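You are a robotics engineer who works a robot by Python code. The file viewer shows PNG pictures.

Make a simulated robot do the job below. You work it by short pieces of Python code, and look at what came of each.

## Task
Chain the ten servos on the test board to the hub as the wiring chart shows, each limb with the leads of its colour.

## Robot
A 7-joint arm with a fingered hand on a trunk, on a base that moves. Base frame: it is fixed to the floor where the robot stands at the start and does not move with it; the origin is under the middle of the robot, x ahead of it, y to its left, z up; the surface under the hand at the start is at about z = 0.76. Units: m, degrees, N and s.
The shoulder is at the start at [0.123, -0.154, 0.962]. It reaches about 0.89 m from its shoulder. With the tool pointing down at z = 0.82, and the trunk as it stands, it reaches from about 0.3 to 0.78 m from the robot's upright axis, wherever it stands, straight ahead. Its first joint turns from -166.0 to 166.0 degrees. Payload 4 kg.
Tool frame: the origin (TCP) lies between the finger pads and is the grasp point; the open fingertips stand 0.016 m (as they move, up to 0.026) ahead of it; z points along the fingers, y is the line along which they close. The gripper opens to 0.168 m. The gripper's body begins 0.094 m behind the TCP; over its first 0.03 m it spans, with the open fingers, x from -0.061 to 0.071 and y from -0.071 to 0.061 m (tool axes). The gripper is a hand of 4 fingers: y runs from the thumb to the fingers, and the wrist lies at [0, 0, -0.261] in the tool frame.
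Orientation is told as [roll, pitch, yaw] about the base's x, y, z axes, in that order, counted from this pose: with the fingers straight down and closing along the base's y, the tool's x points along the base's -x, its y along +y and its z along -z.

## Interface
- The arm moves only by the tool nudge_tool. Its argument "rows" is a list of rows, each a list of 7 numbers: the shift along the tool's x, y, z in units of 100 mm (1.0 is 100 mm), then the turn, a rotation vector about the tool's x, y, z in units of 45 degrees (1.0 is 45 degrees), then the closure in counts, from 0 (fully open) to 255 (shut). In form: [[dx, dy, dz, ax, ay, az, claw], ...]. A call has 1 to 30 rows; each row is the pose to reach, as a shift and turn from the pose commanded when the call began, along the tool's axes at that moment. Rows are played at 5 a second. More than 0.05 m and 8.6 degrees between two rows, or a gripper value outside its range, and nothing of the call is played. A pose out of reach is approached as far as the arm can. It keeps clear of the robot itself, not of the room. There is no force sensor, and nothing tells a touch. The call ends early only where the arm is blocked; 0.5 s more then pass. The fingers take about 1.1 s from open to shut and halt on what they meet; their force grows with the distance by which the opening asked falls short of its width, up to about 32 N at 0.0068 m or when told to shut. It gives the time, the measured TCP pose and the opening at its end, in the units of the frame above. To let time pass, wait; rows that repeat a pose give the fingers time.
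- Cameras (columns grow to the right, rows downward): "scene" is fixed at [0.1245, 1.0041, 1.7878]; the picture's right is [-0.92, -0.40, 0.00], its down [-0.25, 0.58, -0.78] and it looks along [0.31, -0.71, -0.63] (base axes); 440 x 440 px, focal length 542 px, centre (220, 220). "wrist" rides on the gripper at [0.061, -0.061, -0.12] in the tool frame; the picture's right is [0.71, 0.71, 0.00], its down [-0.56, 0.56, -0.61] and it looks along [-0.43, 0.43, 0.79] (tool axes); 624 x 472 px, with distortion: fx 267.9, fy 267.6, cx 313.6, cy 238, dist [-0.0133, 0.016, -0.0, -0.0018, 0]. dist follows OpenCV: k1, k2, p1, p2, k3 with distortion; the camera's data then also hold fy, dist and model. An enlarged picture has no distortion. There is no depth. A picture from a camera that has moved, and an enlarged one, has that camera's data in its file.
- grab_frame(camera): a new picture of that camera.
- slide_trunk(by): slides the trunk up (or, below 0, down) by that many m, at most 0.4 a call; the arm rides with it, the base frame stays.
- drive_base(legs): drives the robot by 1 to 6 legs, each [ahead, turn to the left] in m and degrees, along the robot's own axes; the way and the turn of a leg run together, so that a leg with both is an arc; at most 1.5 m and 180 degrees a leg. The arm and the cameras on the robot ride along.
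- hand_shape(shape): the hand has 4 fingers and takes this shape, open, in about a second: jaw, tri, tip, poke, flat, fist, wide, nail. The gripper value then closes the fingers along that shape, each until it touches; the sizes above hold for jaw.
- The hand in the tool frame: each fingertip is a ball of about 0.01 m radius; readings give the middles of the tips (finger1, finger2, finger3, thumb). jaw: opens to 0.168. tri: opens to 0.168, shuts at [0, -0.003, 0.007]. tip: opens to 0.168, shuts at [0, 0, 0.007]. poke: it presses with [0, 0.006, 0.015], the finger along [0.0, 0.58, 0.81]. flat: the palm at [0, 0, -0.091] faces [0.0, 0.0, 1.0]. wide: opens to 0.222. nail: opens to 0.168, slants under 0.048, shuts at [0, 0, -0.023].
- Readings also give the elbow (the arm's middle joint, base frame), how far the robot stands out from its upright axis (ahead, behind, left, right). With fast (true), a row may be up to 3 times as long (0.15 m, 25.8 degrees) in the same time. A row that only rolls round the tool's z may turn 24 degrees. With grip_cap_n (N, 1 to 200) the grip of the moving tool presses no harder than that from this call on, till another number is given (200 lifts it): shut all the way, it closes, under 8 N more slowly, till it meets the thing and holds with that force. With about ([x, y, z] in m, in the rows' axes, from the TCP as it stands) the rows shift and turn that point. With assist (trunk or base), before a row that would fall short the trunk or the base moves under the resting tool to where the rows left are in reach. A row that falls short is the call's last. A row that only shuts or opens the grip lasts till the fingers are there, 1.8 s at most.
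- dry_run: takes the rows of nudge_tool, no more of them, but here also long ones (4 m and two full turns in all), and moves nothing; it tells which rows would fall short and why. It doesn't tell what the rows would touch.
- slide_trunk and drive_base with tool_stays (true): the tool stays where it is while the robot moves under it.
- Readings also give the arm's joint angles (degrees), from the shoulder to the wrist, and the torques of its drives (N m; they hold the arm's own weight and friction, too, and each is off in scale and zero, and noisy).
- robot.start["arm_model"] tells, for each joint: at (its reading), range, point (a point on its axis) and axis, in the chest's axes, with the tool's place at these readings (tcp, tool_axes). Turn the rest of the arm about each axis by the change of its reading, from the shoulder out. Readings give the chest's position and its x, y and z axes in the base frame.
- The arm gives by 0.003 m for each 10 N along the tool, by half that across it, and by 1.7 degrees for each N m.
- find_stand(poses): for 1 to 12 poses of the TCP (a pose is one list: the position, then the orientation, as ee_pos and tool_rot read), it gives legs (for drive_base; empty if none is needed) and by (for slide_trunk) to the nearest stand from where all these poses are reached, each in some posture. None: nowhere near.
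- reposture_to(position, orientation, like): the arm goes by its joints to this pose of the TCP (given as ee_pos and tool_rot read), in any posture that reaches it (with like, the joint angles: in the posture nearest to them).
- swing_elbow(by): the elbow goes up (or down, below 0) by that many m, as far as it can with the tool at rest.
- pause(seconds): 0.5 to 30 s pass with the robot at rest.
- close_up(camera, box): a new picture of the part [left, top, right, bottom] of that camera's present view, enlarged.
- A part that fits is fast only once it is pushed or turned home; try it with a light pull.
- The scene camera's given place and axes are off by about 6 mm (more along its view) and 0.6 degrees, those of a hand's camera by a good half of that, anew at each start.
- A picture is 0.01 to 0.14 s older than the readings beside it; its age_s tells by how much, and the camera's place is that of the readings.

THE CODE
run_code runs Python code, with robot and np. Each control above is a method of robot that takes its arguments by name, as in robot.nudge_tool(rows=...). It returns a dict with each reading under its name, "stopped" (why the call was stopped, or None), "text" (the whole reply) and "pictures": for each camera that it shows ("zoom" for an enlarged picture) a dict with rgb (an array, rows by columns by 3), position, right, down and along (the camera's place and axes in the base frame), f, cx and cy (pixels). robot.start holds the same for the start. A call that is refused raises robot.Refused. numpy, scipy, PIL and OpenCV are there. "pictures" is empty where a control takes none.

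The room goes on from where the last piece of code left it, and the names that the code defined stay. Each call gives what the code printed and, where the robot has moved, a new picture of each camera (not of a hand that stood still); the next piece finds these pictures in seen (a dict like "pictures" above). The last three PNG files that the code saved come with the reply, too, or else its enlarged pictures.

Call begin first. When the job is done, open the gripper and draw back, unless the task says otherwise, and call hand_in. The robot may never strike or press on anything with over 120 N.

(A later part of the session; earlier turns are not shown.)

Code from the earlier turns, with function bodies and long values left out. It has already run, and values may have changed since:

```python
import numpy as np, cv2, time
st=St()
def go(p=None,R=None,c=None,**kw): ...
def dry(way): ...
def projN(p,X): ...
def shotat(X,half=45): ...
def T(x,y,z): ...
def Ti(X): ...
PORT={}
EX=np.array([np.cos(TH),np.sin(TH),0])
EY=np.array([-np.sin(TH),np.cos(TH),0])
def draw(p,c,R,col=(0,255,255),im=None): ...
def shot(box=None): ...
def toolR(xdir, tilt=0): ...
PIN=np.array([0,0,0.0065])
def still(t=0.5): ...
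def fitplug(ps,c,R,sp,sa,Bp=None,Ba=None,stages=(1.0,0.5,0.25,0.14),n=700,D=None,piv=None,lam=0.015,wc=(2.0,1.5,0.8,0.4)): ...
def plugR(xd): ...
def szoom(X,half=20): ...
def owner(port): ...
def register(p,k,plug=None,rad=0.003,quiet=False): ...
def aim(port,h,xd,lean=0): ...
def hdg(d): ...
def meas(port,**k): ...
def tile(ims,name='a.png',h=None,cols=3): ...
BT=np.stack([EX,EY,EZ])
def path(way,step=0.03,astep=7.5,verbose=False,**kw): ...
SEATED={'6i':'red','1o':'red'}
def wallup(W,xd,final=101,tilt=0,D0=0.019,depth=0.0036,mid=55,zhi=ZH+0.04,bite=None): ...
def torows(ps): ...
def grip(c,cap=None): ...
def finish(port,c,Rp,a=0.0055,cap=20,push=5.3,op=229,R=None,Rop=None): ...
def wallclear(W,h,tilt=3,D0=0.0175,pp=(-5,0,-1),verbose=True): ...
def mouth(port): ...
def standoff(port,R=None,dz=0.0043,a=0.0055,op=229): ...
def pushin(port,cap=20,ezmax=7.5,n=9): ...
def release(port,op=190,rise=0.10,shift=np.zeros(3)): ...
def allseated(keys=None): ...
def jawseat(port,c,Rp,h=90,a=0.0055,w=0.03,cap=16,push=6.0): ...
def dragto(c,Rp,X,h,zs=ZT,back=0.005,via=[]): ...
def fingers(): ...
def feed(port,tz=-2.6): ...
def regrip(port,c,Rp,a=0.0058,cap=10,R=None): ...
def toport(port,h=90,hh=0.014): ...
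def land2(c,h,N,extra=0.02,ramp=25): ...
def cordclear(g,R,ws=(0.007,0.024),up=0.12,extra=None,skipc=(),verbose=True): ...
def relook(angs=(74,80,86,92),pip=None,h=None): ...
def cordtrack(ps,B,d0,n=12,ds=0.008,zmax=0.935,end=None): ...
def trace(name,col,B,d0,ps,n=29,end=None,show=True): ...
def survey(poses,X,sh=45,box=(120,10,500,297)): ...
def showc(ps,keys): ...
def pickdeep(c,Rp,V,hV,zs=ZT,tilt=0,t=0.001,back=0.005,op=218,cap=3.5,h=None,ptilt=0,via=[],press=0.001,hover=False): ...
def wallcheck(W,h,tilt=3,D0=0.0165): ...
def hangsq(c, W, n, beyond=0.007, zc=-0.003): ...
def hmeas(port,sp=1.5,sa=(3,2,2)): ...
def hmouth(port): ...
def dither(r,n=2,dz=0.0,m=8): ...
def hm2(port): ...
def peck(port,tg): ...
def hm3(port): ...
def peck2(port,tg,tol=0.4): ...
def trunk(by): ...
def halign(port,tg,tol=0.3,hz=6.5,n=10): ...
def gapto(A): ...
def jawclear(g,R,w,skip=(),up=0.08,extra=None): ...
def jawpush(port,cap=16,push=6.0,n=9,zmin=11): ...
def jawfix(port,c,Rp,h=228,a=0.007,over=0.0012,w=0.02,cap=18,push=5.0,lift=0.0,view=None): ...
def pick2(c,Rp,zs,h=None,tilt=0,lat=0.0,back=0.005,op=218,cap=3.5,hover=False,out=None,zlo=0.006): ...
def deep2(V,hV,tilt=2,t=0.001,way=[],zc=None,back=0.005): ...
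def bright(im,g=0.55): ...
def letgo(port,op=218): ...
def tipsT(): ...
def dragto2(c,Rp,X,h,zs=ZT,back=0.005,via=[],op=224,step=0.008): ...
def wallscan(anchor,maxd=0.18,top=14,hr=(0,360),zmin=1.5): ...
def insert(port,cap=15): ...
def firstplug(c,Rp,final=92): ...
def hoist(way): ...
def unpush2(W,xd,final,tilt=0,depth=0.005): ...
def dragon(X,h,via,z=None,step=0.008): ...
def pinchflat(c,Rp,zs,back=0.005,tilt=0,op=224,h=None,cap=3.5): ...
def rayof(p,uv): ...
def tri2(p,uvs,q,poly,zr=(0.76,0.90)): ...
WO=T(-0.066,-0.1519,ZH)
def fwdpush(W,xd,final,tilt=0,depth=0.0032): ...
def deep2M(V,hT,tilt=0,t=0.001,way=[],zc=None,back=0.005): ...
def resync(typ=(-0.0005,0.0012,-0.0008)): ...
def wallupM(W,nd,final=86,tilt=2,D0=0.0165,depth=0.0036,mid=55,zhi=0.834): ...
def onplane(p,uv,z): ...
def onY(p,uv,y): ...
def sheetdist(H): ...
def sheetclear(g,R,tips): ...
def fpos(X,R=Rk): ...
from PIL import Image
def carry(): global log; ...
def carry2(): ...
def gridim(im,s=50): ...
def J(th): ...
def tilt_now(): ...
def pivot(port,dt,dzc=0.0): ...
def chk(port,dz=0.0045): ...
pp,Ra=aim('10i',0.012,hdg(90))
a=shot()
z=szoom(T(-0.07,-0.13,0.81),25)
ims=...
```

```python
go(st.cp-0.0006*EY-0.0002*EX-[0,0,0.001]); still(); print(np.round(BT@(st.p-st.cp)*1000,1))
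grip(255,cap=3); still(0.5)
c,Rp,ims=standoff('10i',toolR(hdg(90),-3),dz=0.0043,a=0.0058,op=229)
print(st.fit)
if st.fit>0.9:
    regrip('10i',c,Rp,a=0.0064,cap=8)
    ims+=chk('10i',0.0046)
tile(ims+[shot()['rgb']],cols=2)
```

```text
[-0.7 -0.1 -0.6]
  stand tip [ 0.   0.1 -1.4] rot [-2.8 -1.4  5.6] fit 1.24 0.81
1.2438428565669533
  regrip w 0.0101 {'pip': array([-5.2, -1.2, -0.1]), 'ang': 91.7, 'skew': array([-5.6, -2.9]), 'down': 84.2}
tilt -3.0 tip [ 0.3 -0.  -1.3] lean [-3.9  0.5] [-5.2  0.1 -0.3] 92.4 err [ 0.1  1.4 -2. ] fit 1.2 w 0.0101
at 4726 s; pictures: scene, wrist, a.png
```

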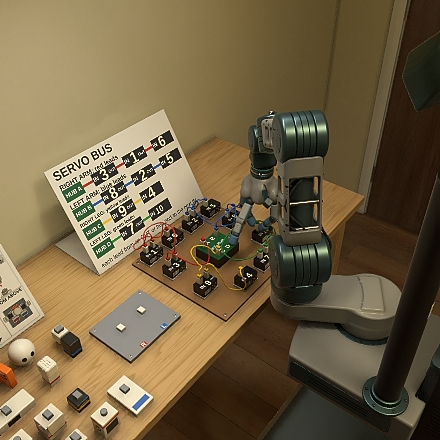

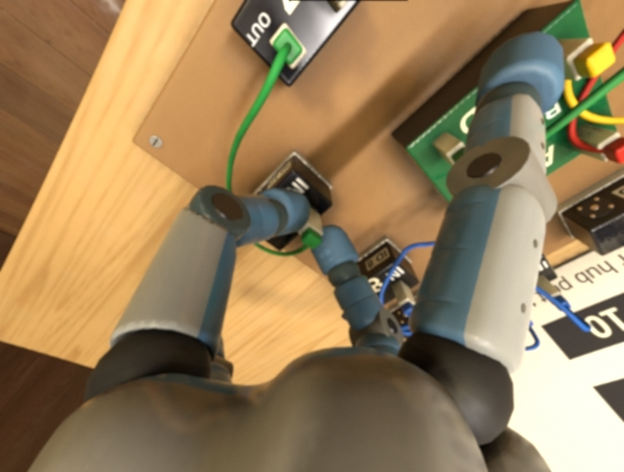

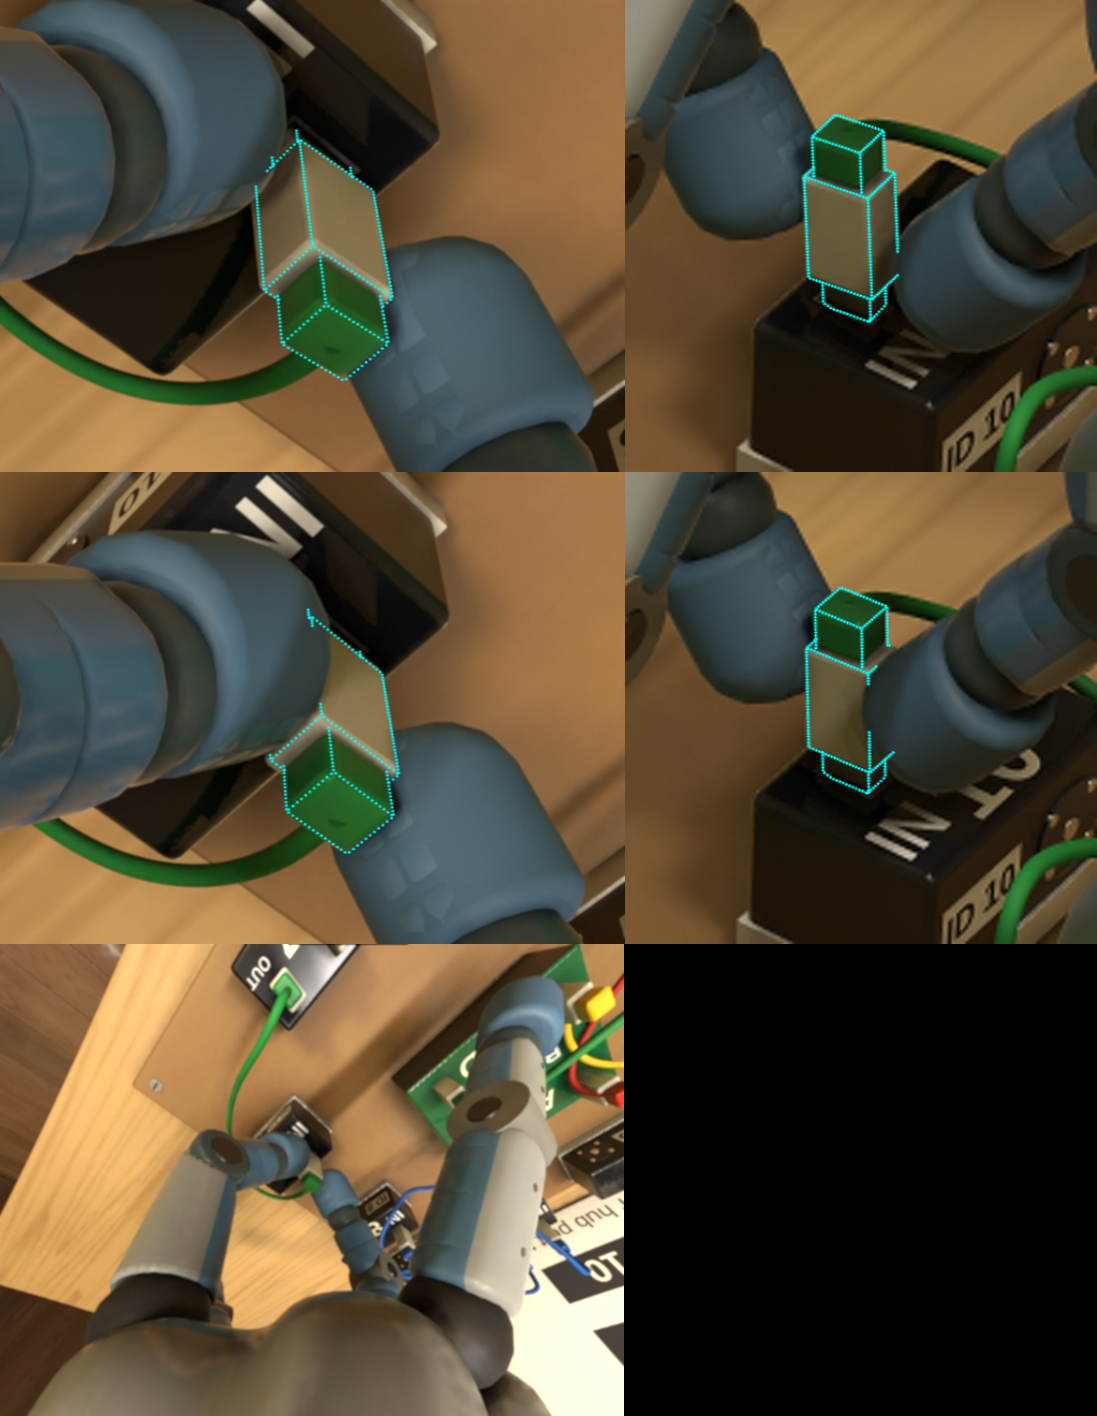

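```python
go(st.cp-0.0012*EX-[0,0,0.0008],step=0.001); still(); ims=chk('10i',0.005); st.dz=(st.e[2]+7)/1000
if np.hypot(*st.e[:2])<1.2:
    c,Rp,ims=pushin('10i',cap=16,n=10)
tile(ims+[shot()['rgb']],cols=3)
```

```text
tilt -3.0 tip [ 0.3 -0.  -1.3] lean [-3.9  0.6] [-5.2  0.1 -0.3] 92.3 err [ 1.3  1.4 -1.2] fit 1.21 w 0.0101
  ez -0.2 hp 19.8 tip [ 0.2  0.2 -1. ] lean [-4.1  1.3] yaw -0.3 w 0.0109
  ez 0.9 hp 19.1 tip [-0.   0.3 -1.9] lean [-4.   1.5] yaw -1.2 w 0.0108
  ez 2.3 hp 18.7 tip [-0.2  0.  -2.3] lean [-2.9  1.1] yaw 1.0 w 0.0108
  ez 3.9 hp 18.5 tip [-0.3  0.  -2.4] lean [-3.5 -1.2] yaw 0.8 w 0.0109
  ez 3.3 hp 16.1 tip [-0.3  0.4 -4.1] lean [-3.7  1.7] yaw 0.5 w 0.0109
  ez 3.4 hp 14.4 tip [-0.   0.1 -6.8] lean [-0.8  0.2] yaw 1.1 w 0.0109
  ez 3.8 hp 13.0 tip [ 0.2 -0.1 -7.3] lean [-0.4 -0.2] yaw 1.3 w 0.0107
  ez 4.7 hp 12.1 tip [ 0.3  0.  -7.4] lean [0.8 0.3] yaw 1.3 w 0.011
at 4738 s; pictures: scene, wrist, a.png
```

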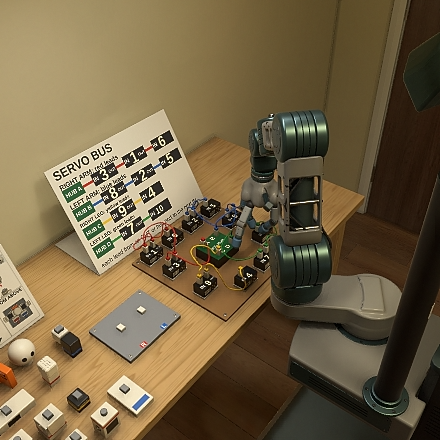

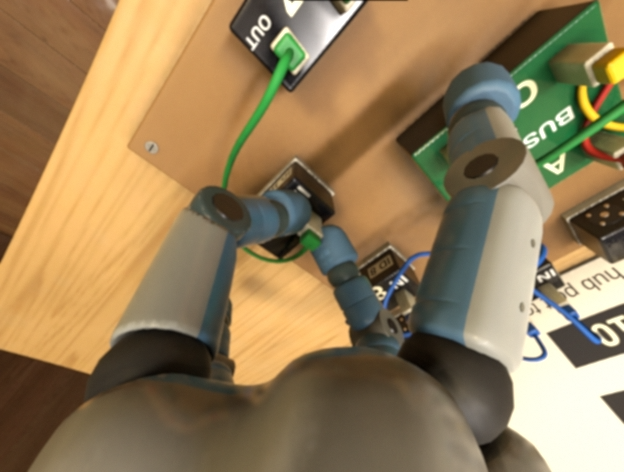

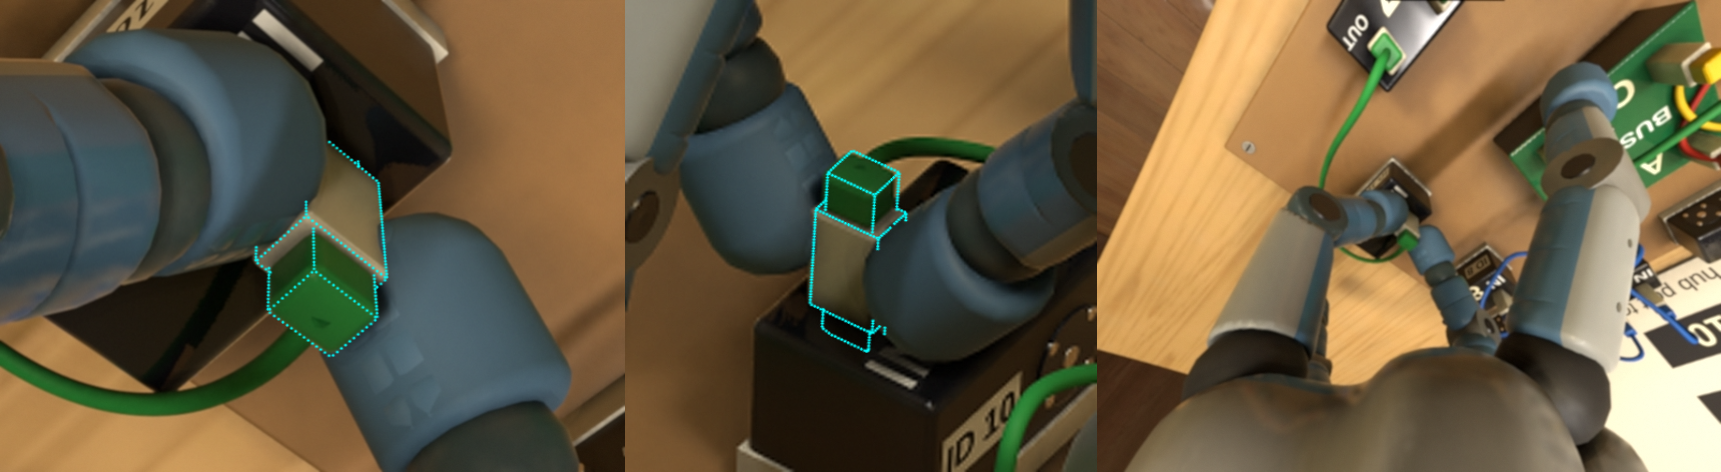

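```python
letgo('10i',op=222)
a=shot(); z=szoom(T(-0.04,-0.05,0.84),45)
path([(st.cp+[0,0,0.012]-0.003*EY,None,222,0.004),(st.cp+[0,0,0.026]-0.008*EY-0.002*EX,None,222,0.005)]); still(); b=shot(); z2=szoom(T(-0.04,-0.05,0.84),45)
print(tipsT())
tile([a['rgb'],z['rgb'],b['rgb'],z2['rgb']],cols=2)
```

```text
[[-55, 4, 868], [-34, -119, 843], [-55, -244, 855], [-77, -119, 844]]
at 4746 s; pictures: scene, wrist, a.png
```

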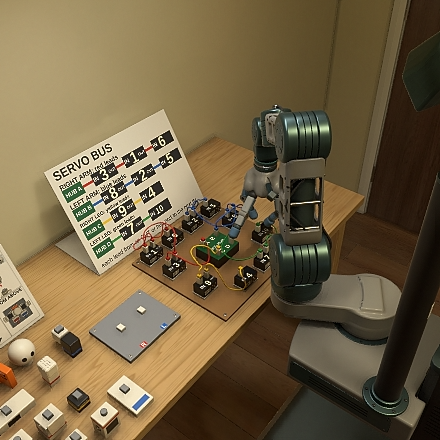

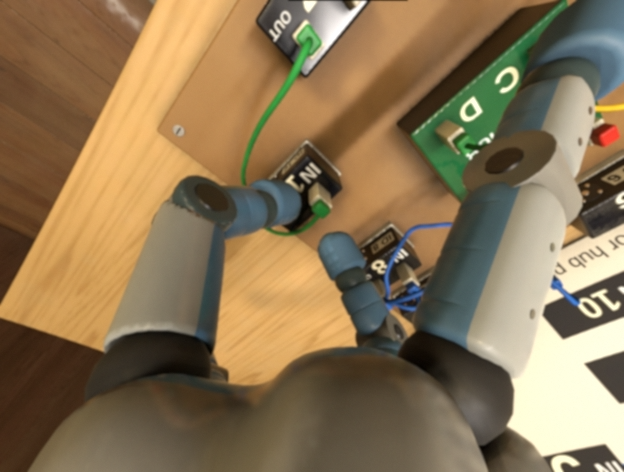

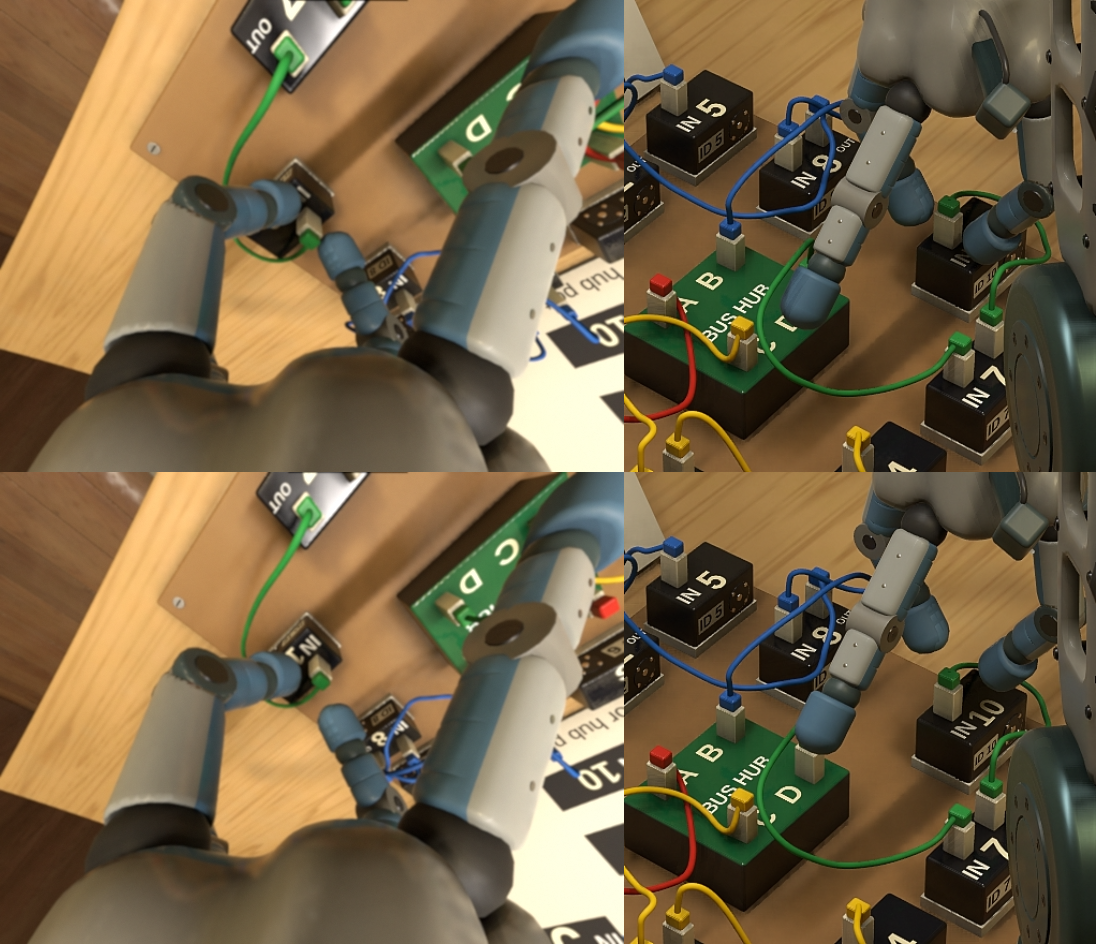

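```python
path([(st.cp+[0,0,0.03]-0.004*EY,None,222,0.007),(st.cp+[0,0,0.09]-0.004*EY,None,222,0.015),(T(-0.05,-0.27,1.0),toolR(hdg(90)),222,0.02),(T(-0.09,-0.36,1.0),toolR(hdg(90)),222,0.02)]); still(1.0)
print(sorted(SEATED.items()), len(SEATED), st.r['joint angles'])
ims=allseated()
tile(ims,name='b.png',cols=5,h=330)
z=szoom(T(0.0,0.0,0.81),78); Image.fromarray(z['rgb']).resize((1000,1000),Image.LANCZOS).save('z.png')
z=szoom(T(0.29,0.04,0.92),70); Image.fromarray(z['rgb']).resize((880,880),Image.LANCZOS).save('c.png')
```

```text
[('10i', 'green'), ('1i', 'red'), ('1o', 'red'), ('2i', 'blue'), ('2o', 'blue'), ('3i', 'red'), ('3o', 'red'), ('4i', 'yellow'), ('5i', 'blue'), ('6i', 'red'), ('7i', 'green'), ('7o', 'green'), ('8i', 'blue'), ('8o', 'blue'), ('9i', 'yellow'), ('9o', 'yellow'), ('A', 'red'), ('B', 'blue'), ('C', 'yellow'), ('D', 'green')] 20 [2.4, 61.3, 17.4, 72.2, 1.0, 90.4, -64.2]
6i seat dz -0.4 tilt [-0.4 -0.6  0.6] fit 1.54 0.8
1o seat dz -0.1 tilt [-0.7 -1.   1.4] fit 1.45 0.76
2o seat dz 0.6 tilt [-1.   0.3  0. ] fit 1.18 0.69
5i seat dz -0.1 tilt [ 0.1 -1.9  1.5] fit 1.41 0.77
2i seat dz 0.2 tilt [-0.2 -0.1  3.5] fit 1.45 0.77
1i seat dz -0.1 tilt [-0.5  0.1 -1.5] fit 1.3 0.86
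3o seat dz -0.6 tilt [-1.7 -1.4  1.2] fit 1.25 0.55
3i seat dz -0.7 tilt [-0.8 -1.1  1.2] fit 1.48 0.81
A seat dz 1.3 tilt [-0.2 -6.7  5.4] fit 1.06 0.63
8o seat dz -0.4 tilt [ 0.6 -2.  -0.3] fit 1.05 0.25
9i seat dz 0.1 tilt [-2.1 -0.5  0.6] fit 1.28 0.8
C seat dz -0.5 tilt [-1.2 -1.4  0.7] fit 1.31 0.51
9o seat dz -0.1 tilt [-1.1 -0.2 -0. ] fit 1.2 0.78
4i seat dz -0.3 tilt [-0.3 -0.9  0.6] fit 1.2 0.48
8i seat dz -0.1 tilt [-0.8 -1.7  0.8] fit 1.43 0.5
B seat dz -0.5 tilt [-0.6 -1.6  1.2] fit 1.17 0.67
7i seat dz -0.2 tilt [-0.3 -1.4  0.5] fit 1.25 0.64
D seat dz -0.2 tilt [ 0.3 -1.1  0.5] fit 1.23 0.74
7o seat dz -0.0 tilt [ 1.8  1.4 -0.4] fit 1.21 0.69
10i seat dz -0.3 tilt [-0.1 -1.6  0.9] fit 1.43 0.74
at 4751 s; pictures: scene, wrist, b.png, z.png, c.png
```

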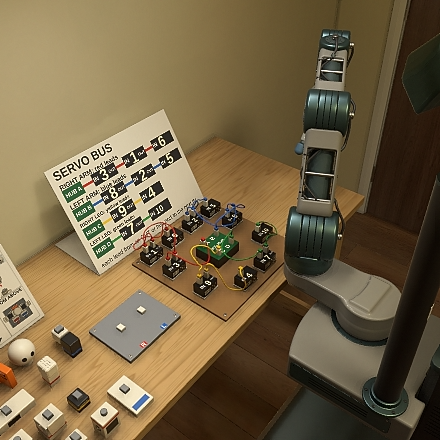

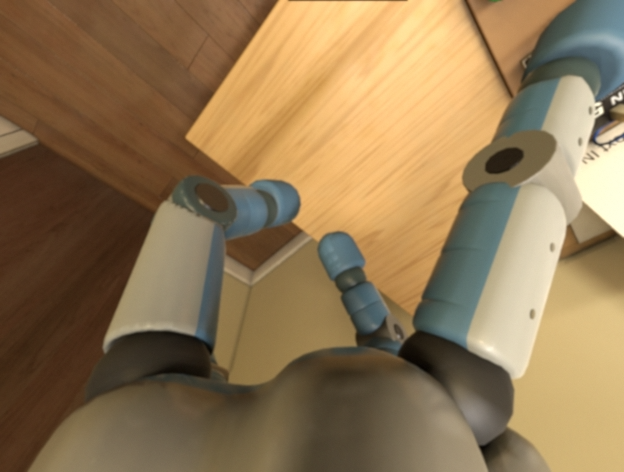

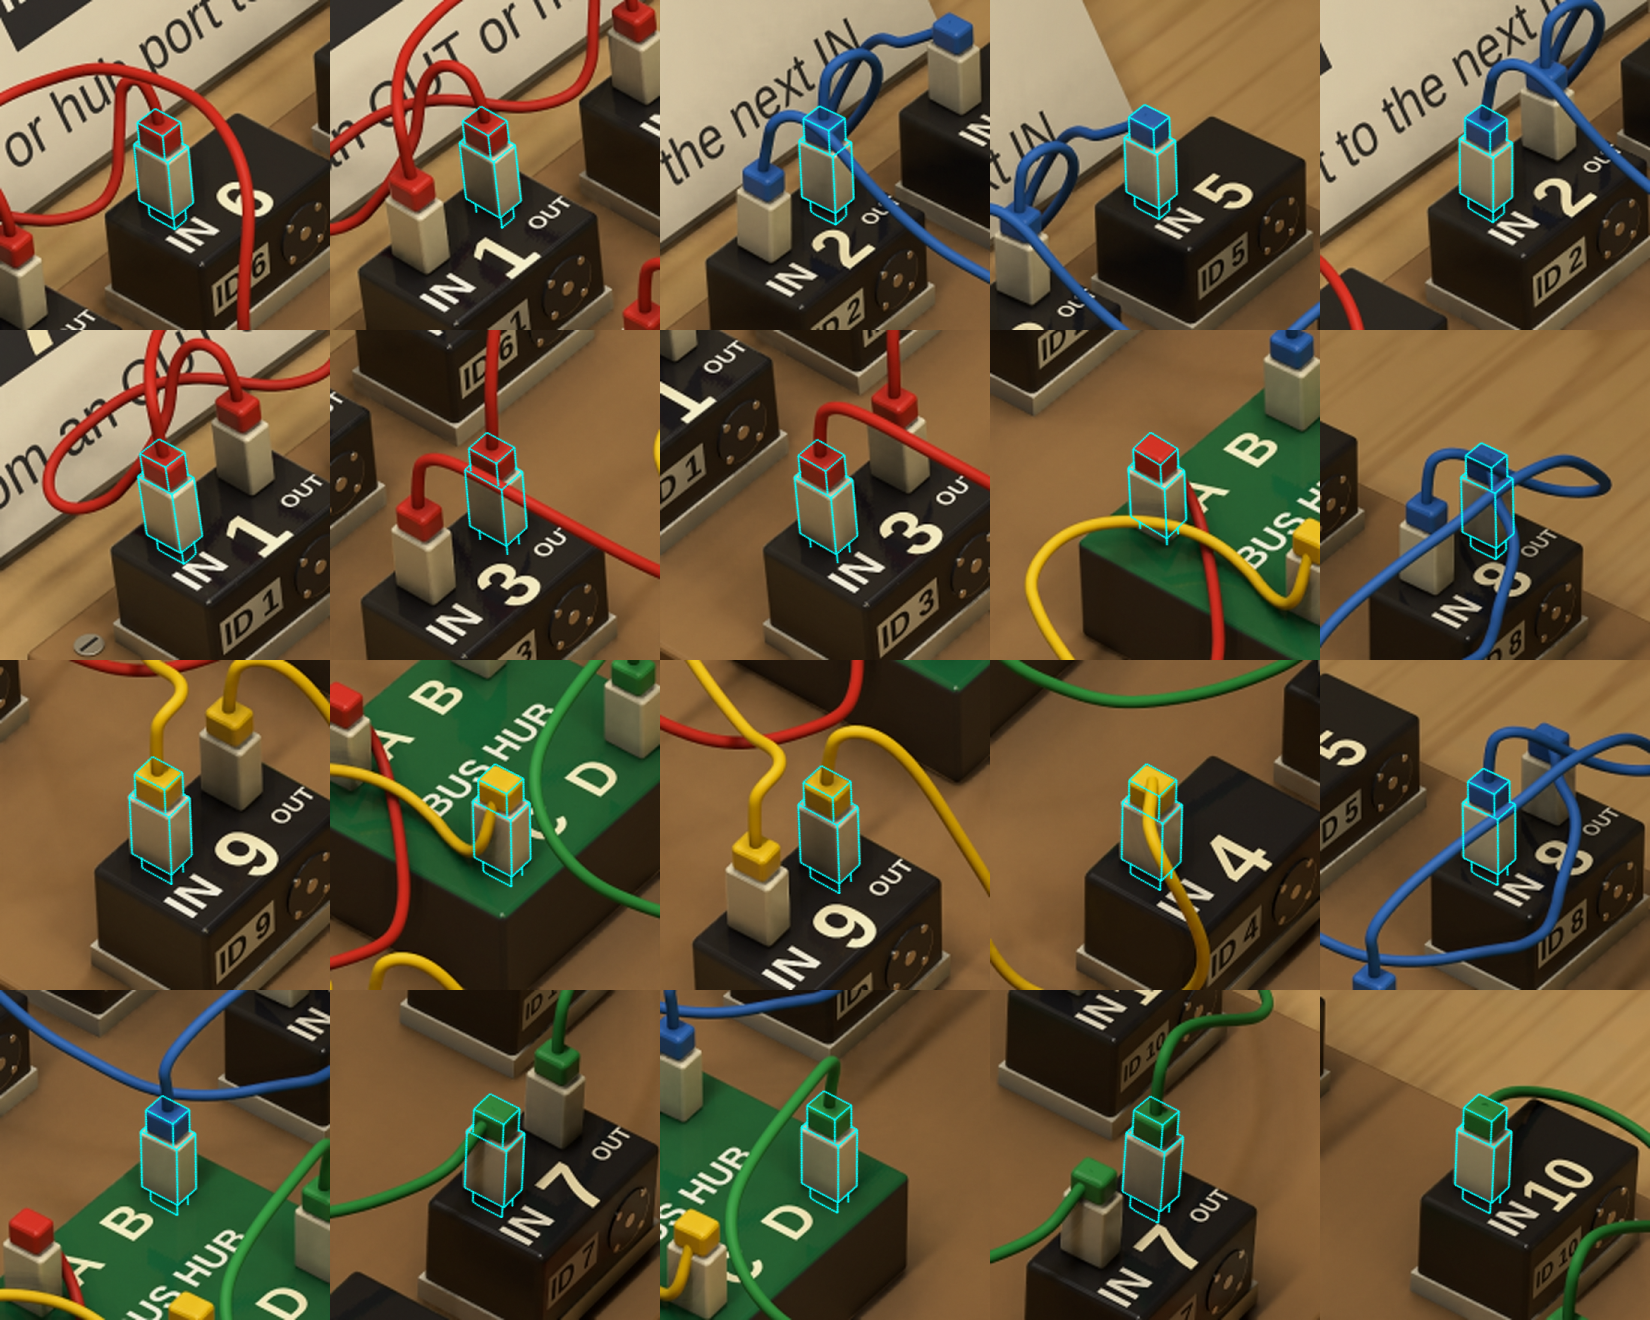

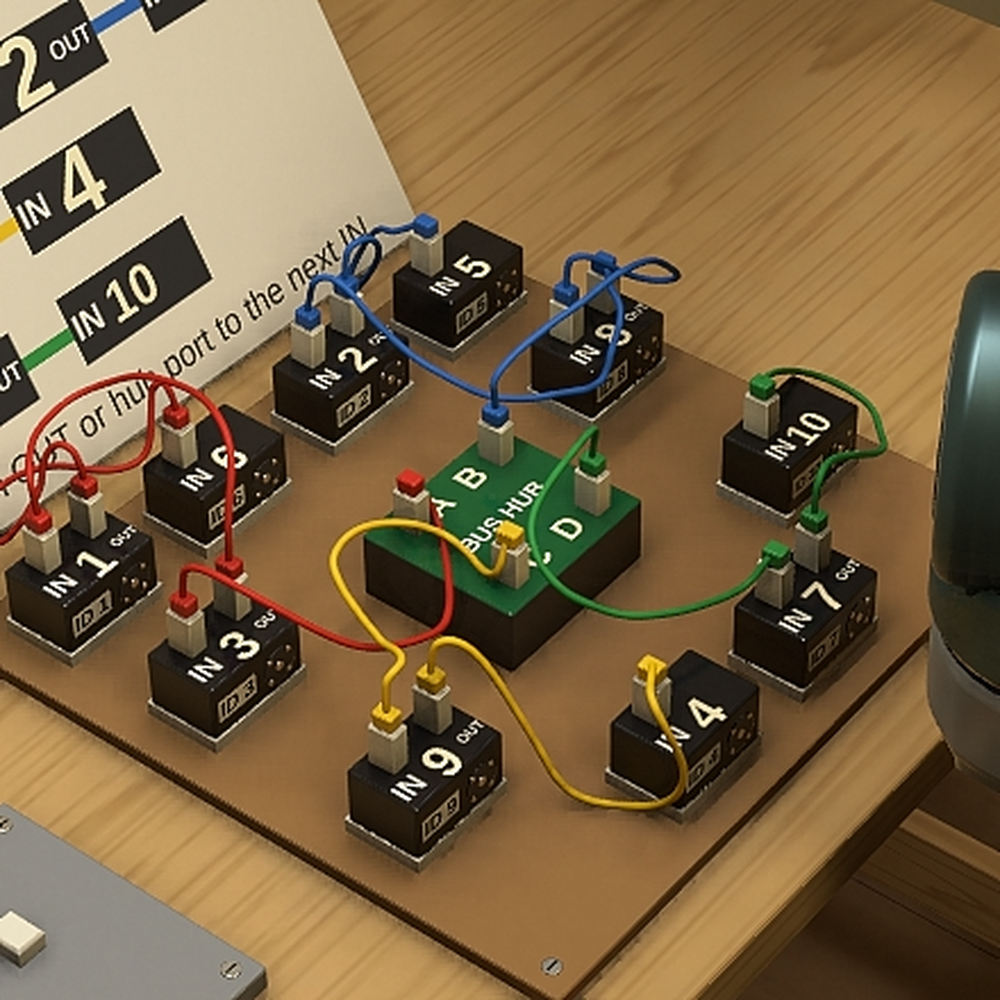

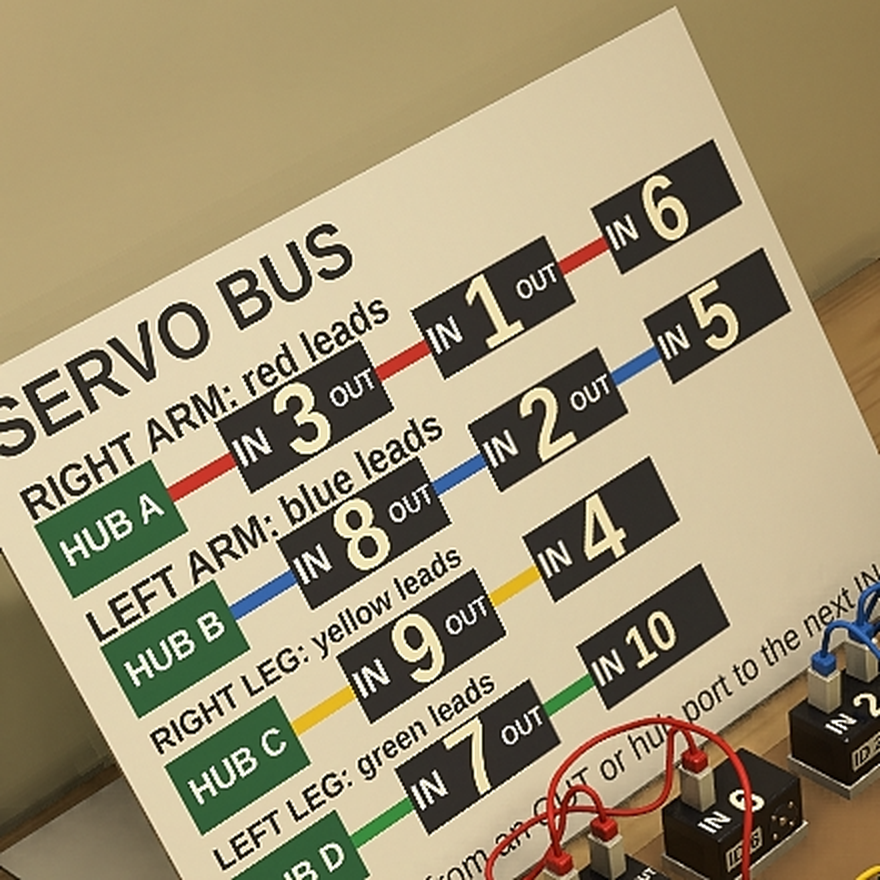

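```python
def view(X,h,z=0.945):
    R=toolR(hdg(h)); cam=R@np.array([0.061,-0.061,-0.12]); d=R@np.array([-0.43,0.43,0.79]); s=(z+0.12-X[2])/0.79
    p=X-d*s-cam; return p,R
def verify(port):
    col=st.col; st.col=SEATED[port]
    z=szoom(PORT[port]+[0,0,0.014],12); c0=PORT[port]+[0,0,0.010]; w=register(shotat(c0+[0,0,0.003],45),owner(port),(c0,plugR(hdg(90))),quiet=True)
    c,Rp,s_,x=fitplug([w],c0,plugR(hdg(90)),[0.3,0.3,1.5],[2,3,3],piv=np.array([0.013,0,0]))
    print(port,'wrist tip',np.round((Ti(c+0.017*Rp[:,0])-Ti(PORT[port]))*1000,1),'rot',np.round(x[3:],1),'fit',round(s_,2),round(st.cc,2)); st.col=col
    u,v=projN(w,c0[None]+[0,0,0.002])[0].astype(int); im=draw(w,c0,plugR(hdg(90))); raw=w['rgb']
    cr=lambda I: cv2.resize(np.ascontiguousarray(np.pad(I,((100,100),(100,100),(0,0)))[v:v+200,u:u+200]),(440,440),interpolation=cv2.INTER_CUBIC)
    return [bright(cr(raw),0.8),cr(im)]
pA,RA=view(PORT['A'],90); p2,R2_=view(0.5*(PORT['2i']+PORT['2o']),135)
print(Ti(pA),Ti(p2)); print(dry([(T(-0.06,-0.15,1.0),toolR(hdg(90))),(pA,RA),(p2,R2_)]))
path([(None,None,60),(T(-0.06,-0.15,1.0),toolR(hdg(90)),60,0.025),(pA+[0,0,0.03],RA,60,0.025),(pA,RA,60,0.012)]); still(0.8)
print(tipsT()); ims=verify('A')+verify('C')+verify('B')
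tile(ims,cols=4)
```

```text
[-0.0556  0.1096  0.945 ] [ 0.0163 -0.042   0.945 ]
every row is in reach
fingertips at the last pose, as now bent (base frame): [[0.503, 0.076, 0.957], [0.582, -0.022, 0.938], [0.625, -0.14, 0.956], [0.545, -0.043, 0.938]]
[[-55, 235, 956], [18, 112, 936], [-54, -14, 956], [-129, 111, 936]]
A wrist tip [ 0.1 -0.1 -6.3] rot [-0.7  1.5 -1.5] fit 1.11 0.57
C wrist tip [-0.4 -0.1 -7. ] rot [-0.8  0.4  0.6] fit 1.36 0.52
B wrist tip [-0.1 -0.2 -6.8] rot [-0.6  1.9 -1.3] fit 1.34 0.65
at 4758 s; pictures: scene, wrist, a.png
```

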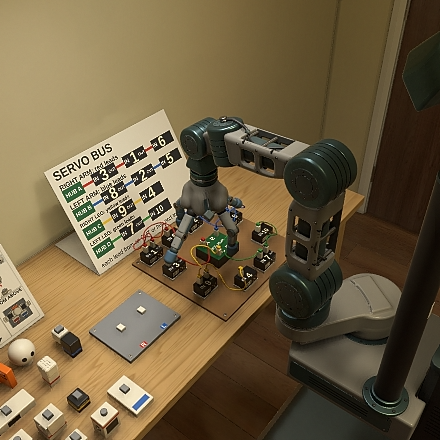

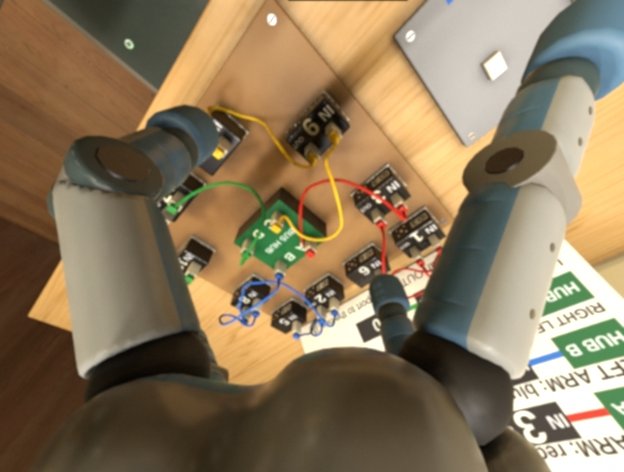

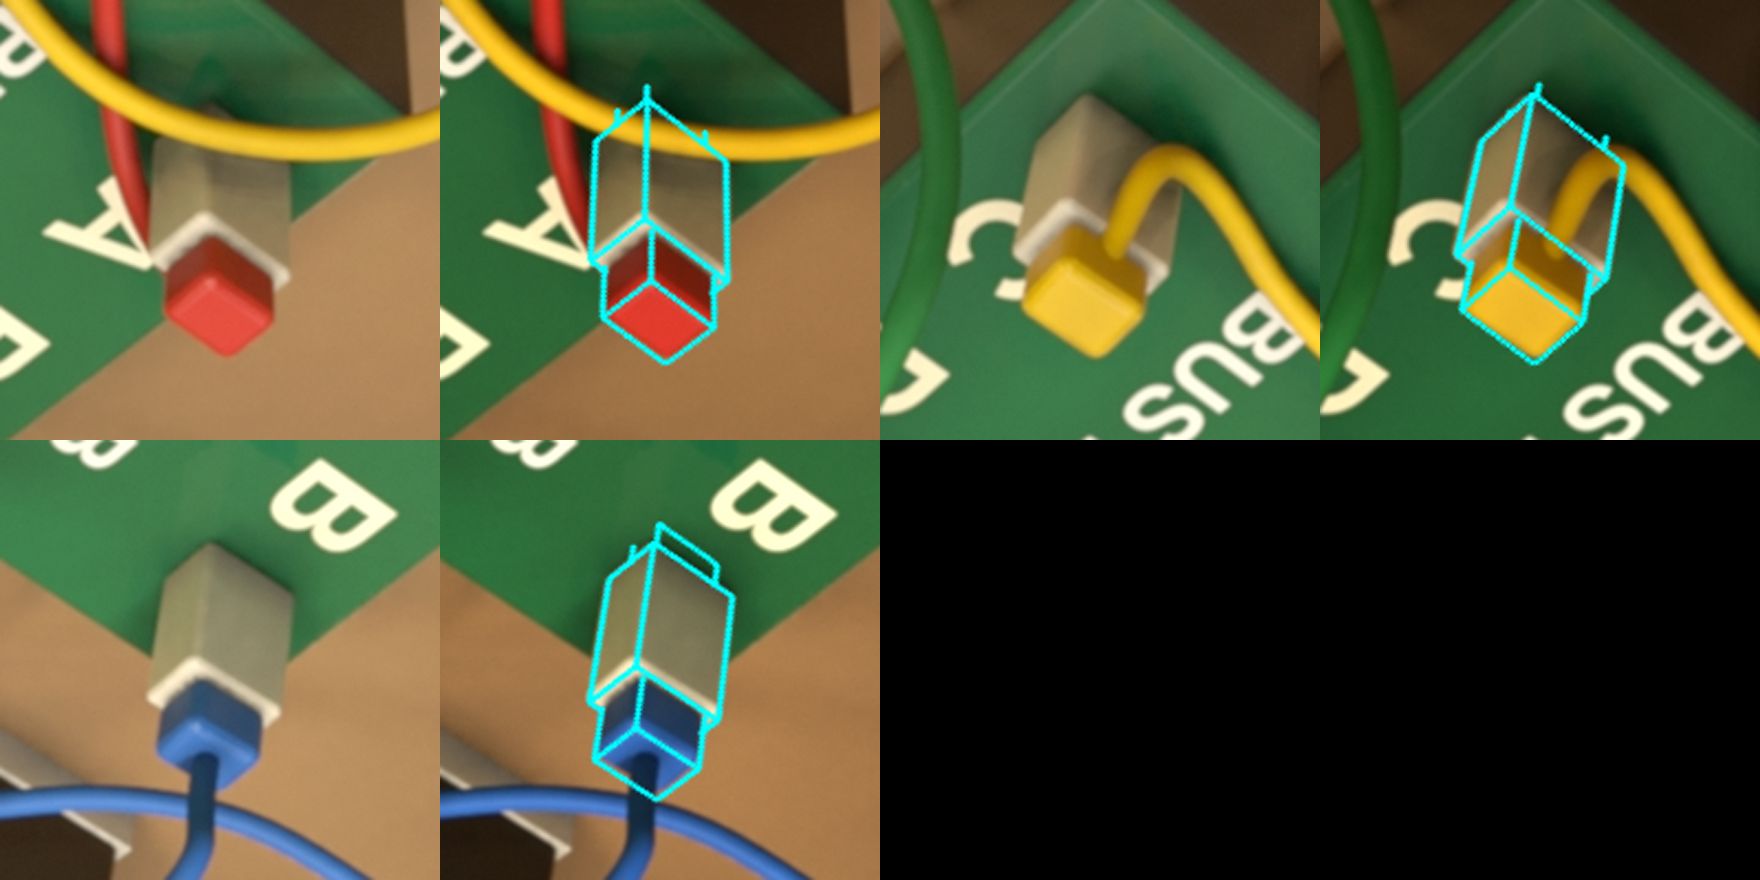

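```python
path([(p2,R2_,60,0.015)],astep=6); still(0.8); print(tipsT())
ims=[]
for k in ('2i','2o','5i','8i','8o','A'): ims+=verify(k)
tile(ims,cols=4)
```

```text
[[-71, 47, 957], [67, 12, 936], [106, -128, 955], [-36, -93, 936]]
2i wrist tip [-0.1  0.5 -7.4] rot [ 2.4 -1.6  0.7] fit 1.53 0.61
2o wrist tip [-0.2  0.4 -7. ] rot [-3.  -2.5  2.9] fit 1.43 0.83
5i wrist tip [ 0.1  0.1 -7.3] rot [-1.4  0.3 -0.8] fit 1.58 0.8
8i wrist tip [-0.   0.2 -7.1] rot [-4.2 -0.4 -0.4] fit 1.57 0.8
8o wrist tip [-0.1  0.1 -7.5] rot [-1.   0.  -0.1] fit 1.17 0.32
A wrist tip [ 0.1  0.3 -4.7] rot [ 1.8 -1.5 -2.3] fit 1.14 0.54
at 4762 s; pictures: scene, wrist, a.png
```

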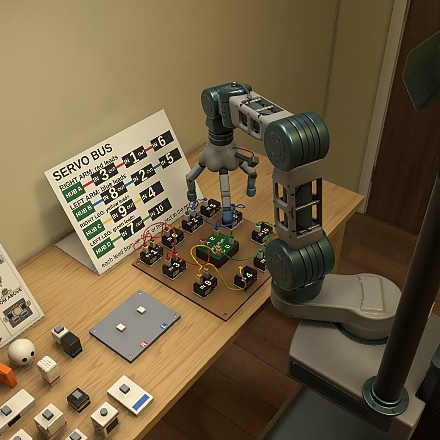

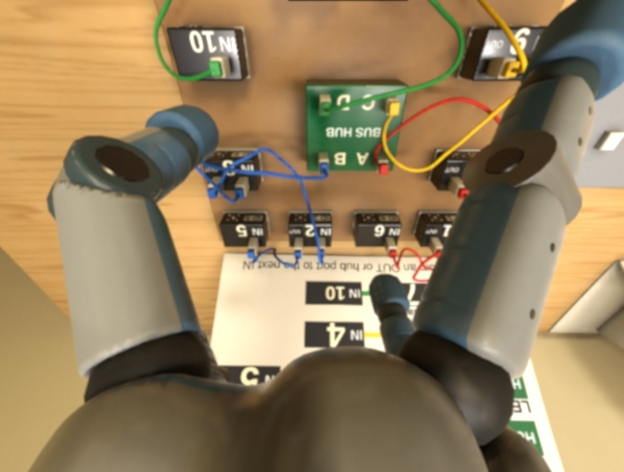

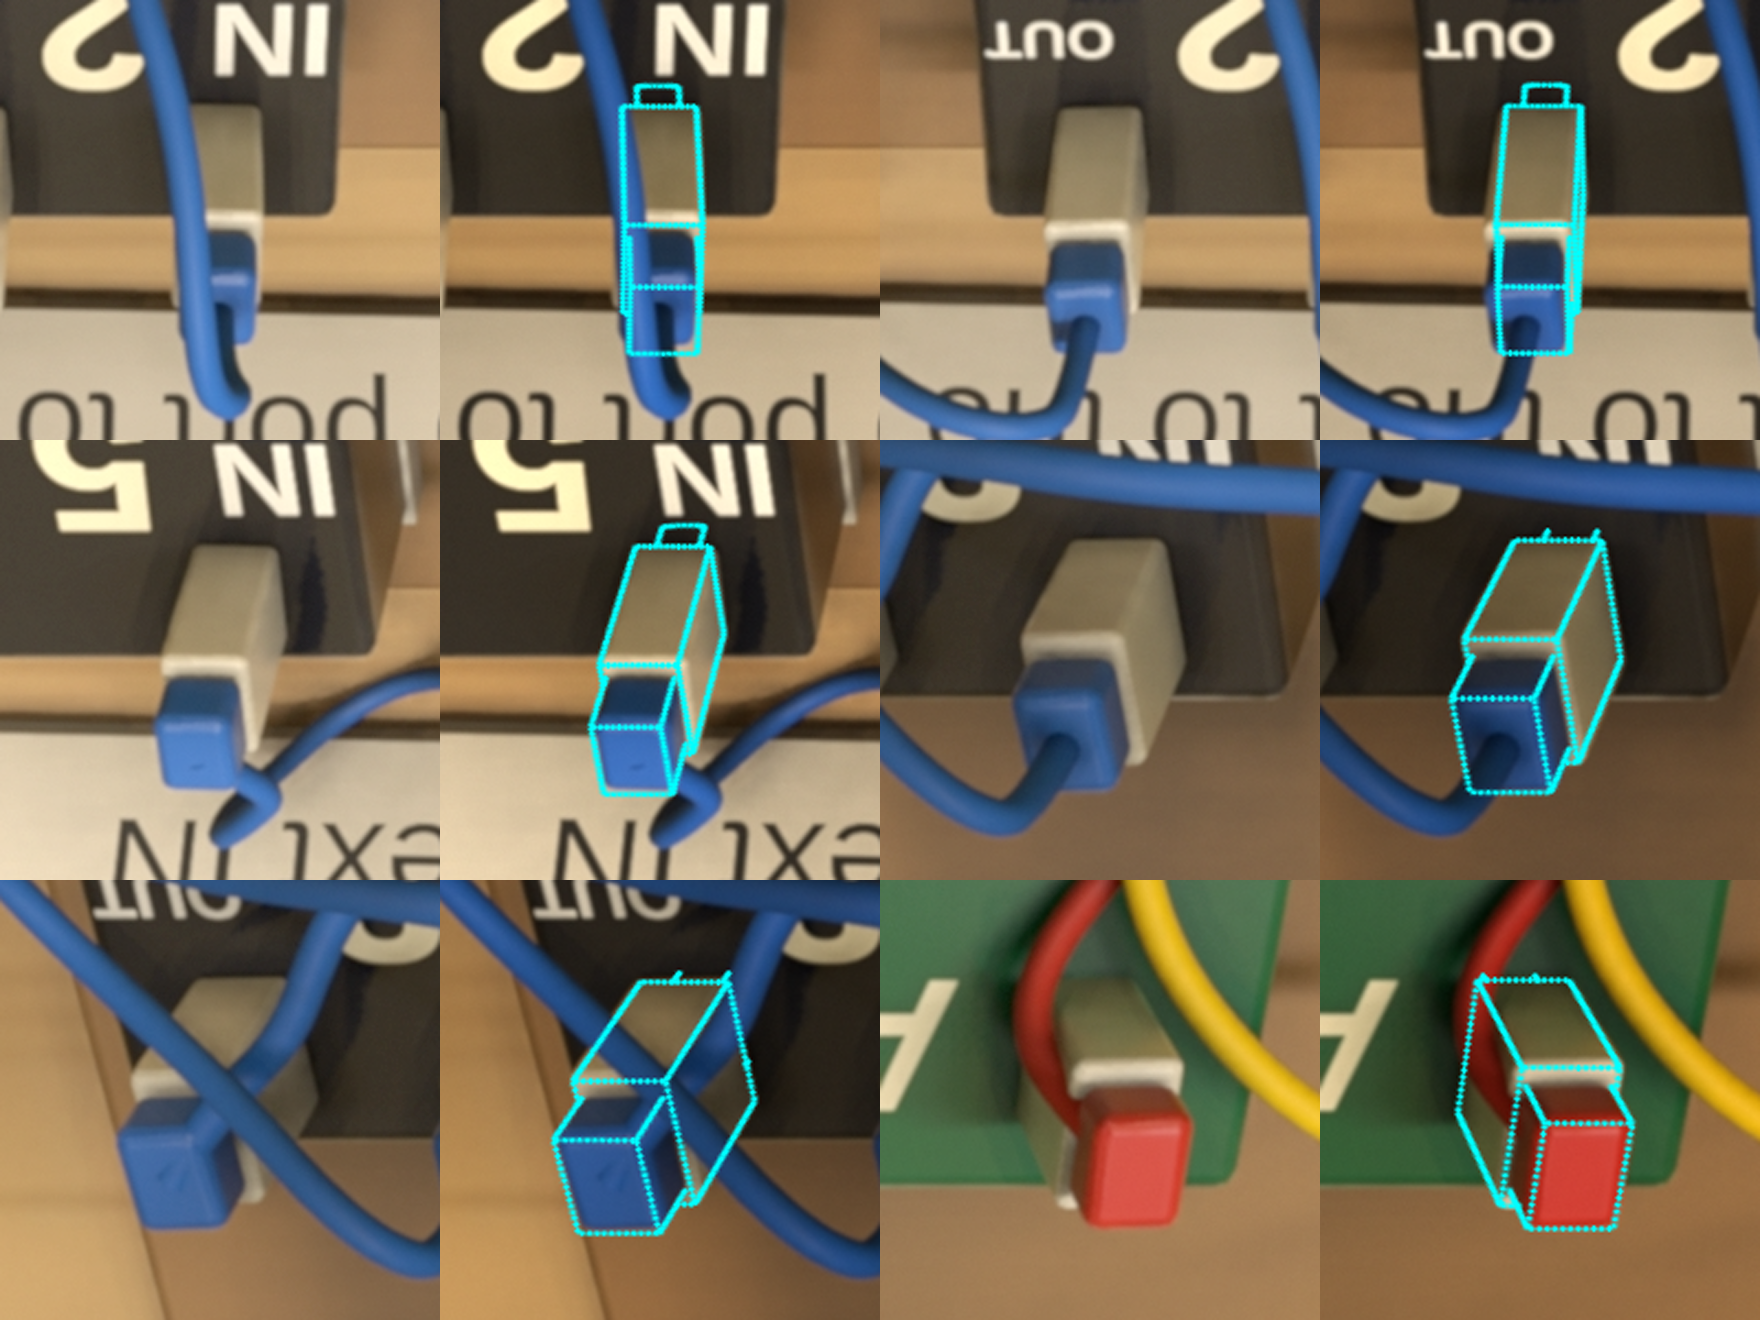

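```python
pB,RB=view(PORT['A'],-15,0.955); print(Ti(pB), sheetclear(pB+RB@PIN,RB,st.tips))
way=[(T(0.03,0.0,0.97),toolR(hdg(100))),(T(0.05,0.04,0.97),toolR(hdg(40))),(T(0.08,0.06,0.965),RB),(pB,RB)]
print(dry(way)); print([sheetclear(p_+R_@PIN,R_,st.tips)[0] for p_,R_ in way])
assert min(sheetclear(p_+R_@PIN,R_,st.tips)[0] for p_,R_ in way)>40
path([(p_,R_,60,0.015) for p_,R_ in way],astep=6); still(0.8)
ims=[]
for k in ('A','C','B','D'): ims+=verify(k)
tile(ims,cols=4)
```

```text
[0.1326 0.0896 0.955 ] [50, 283, [198, 197]]
every row is in reach
fingertips at the last pose, as now bent (base frame): [[0.818, 0.0, 0.967], [0.674, 0.0, 0.947], [0.604, 0.126, 0.966], [0.748, 0.127, 0.947]]
[178, 151, 101, 50]
A wrist tip [-0.2  0.1 -6.6] rot [3.1 0.5 1.6] fit 1.44 0.8
C wrist tip [-0.3 -0.3 -5.6] rot [-0.1  1.9  3.6] fit 1.19 0.56
B wrist tip [-0.2  0.  -6.3] rot [0.6 2.2 1.6] fit 1.32 0.58
D wrist tip [-0.2 -0.1 -6.7] rot [0.9 1.7 2.8] fit 1.1 0.49
at 4769 s; pictures: scene, wrist, a.png
```

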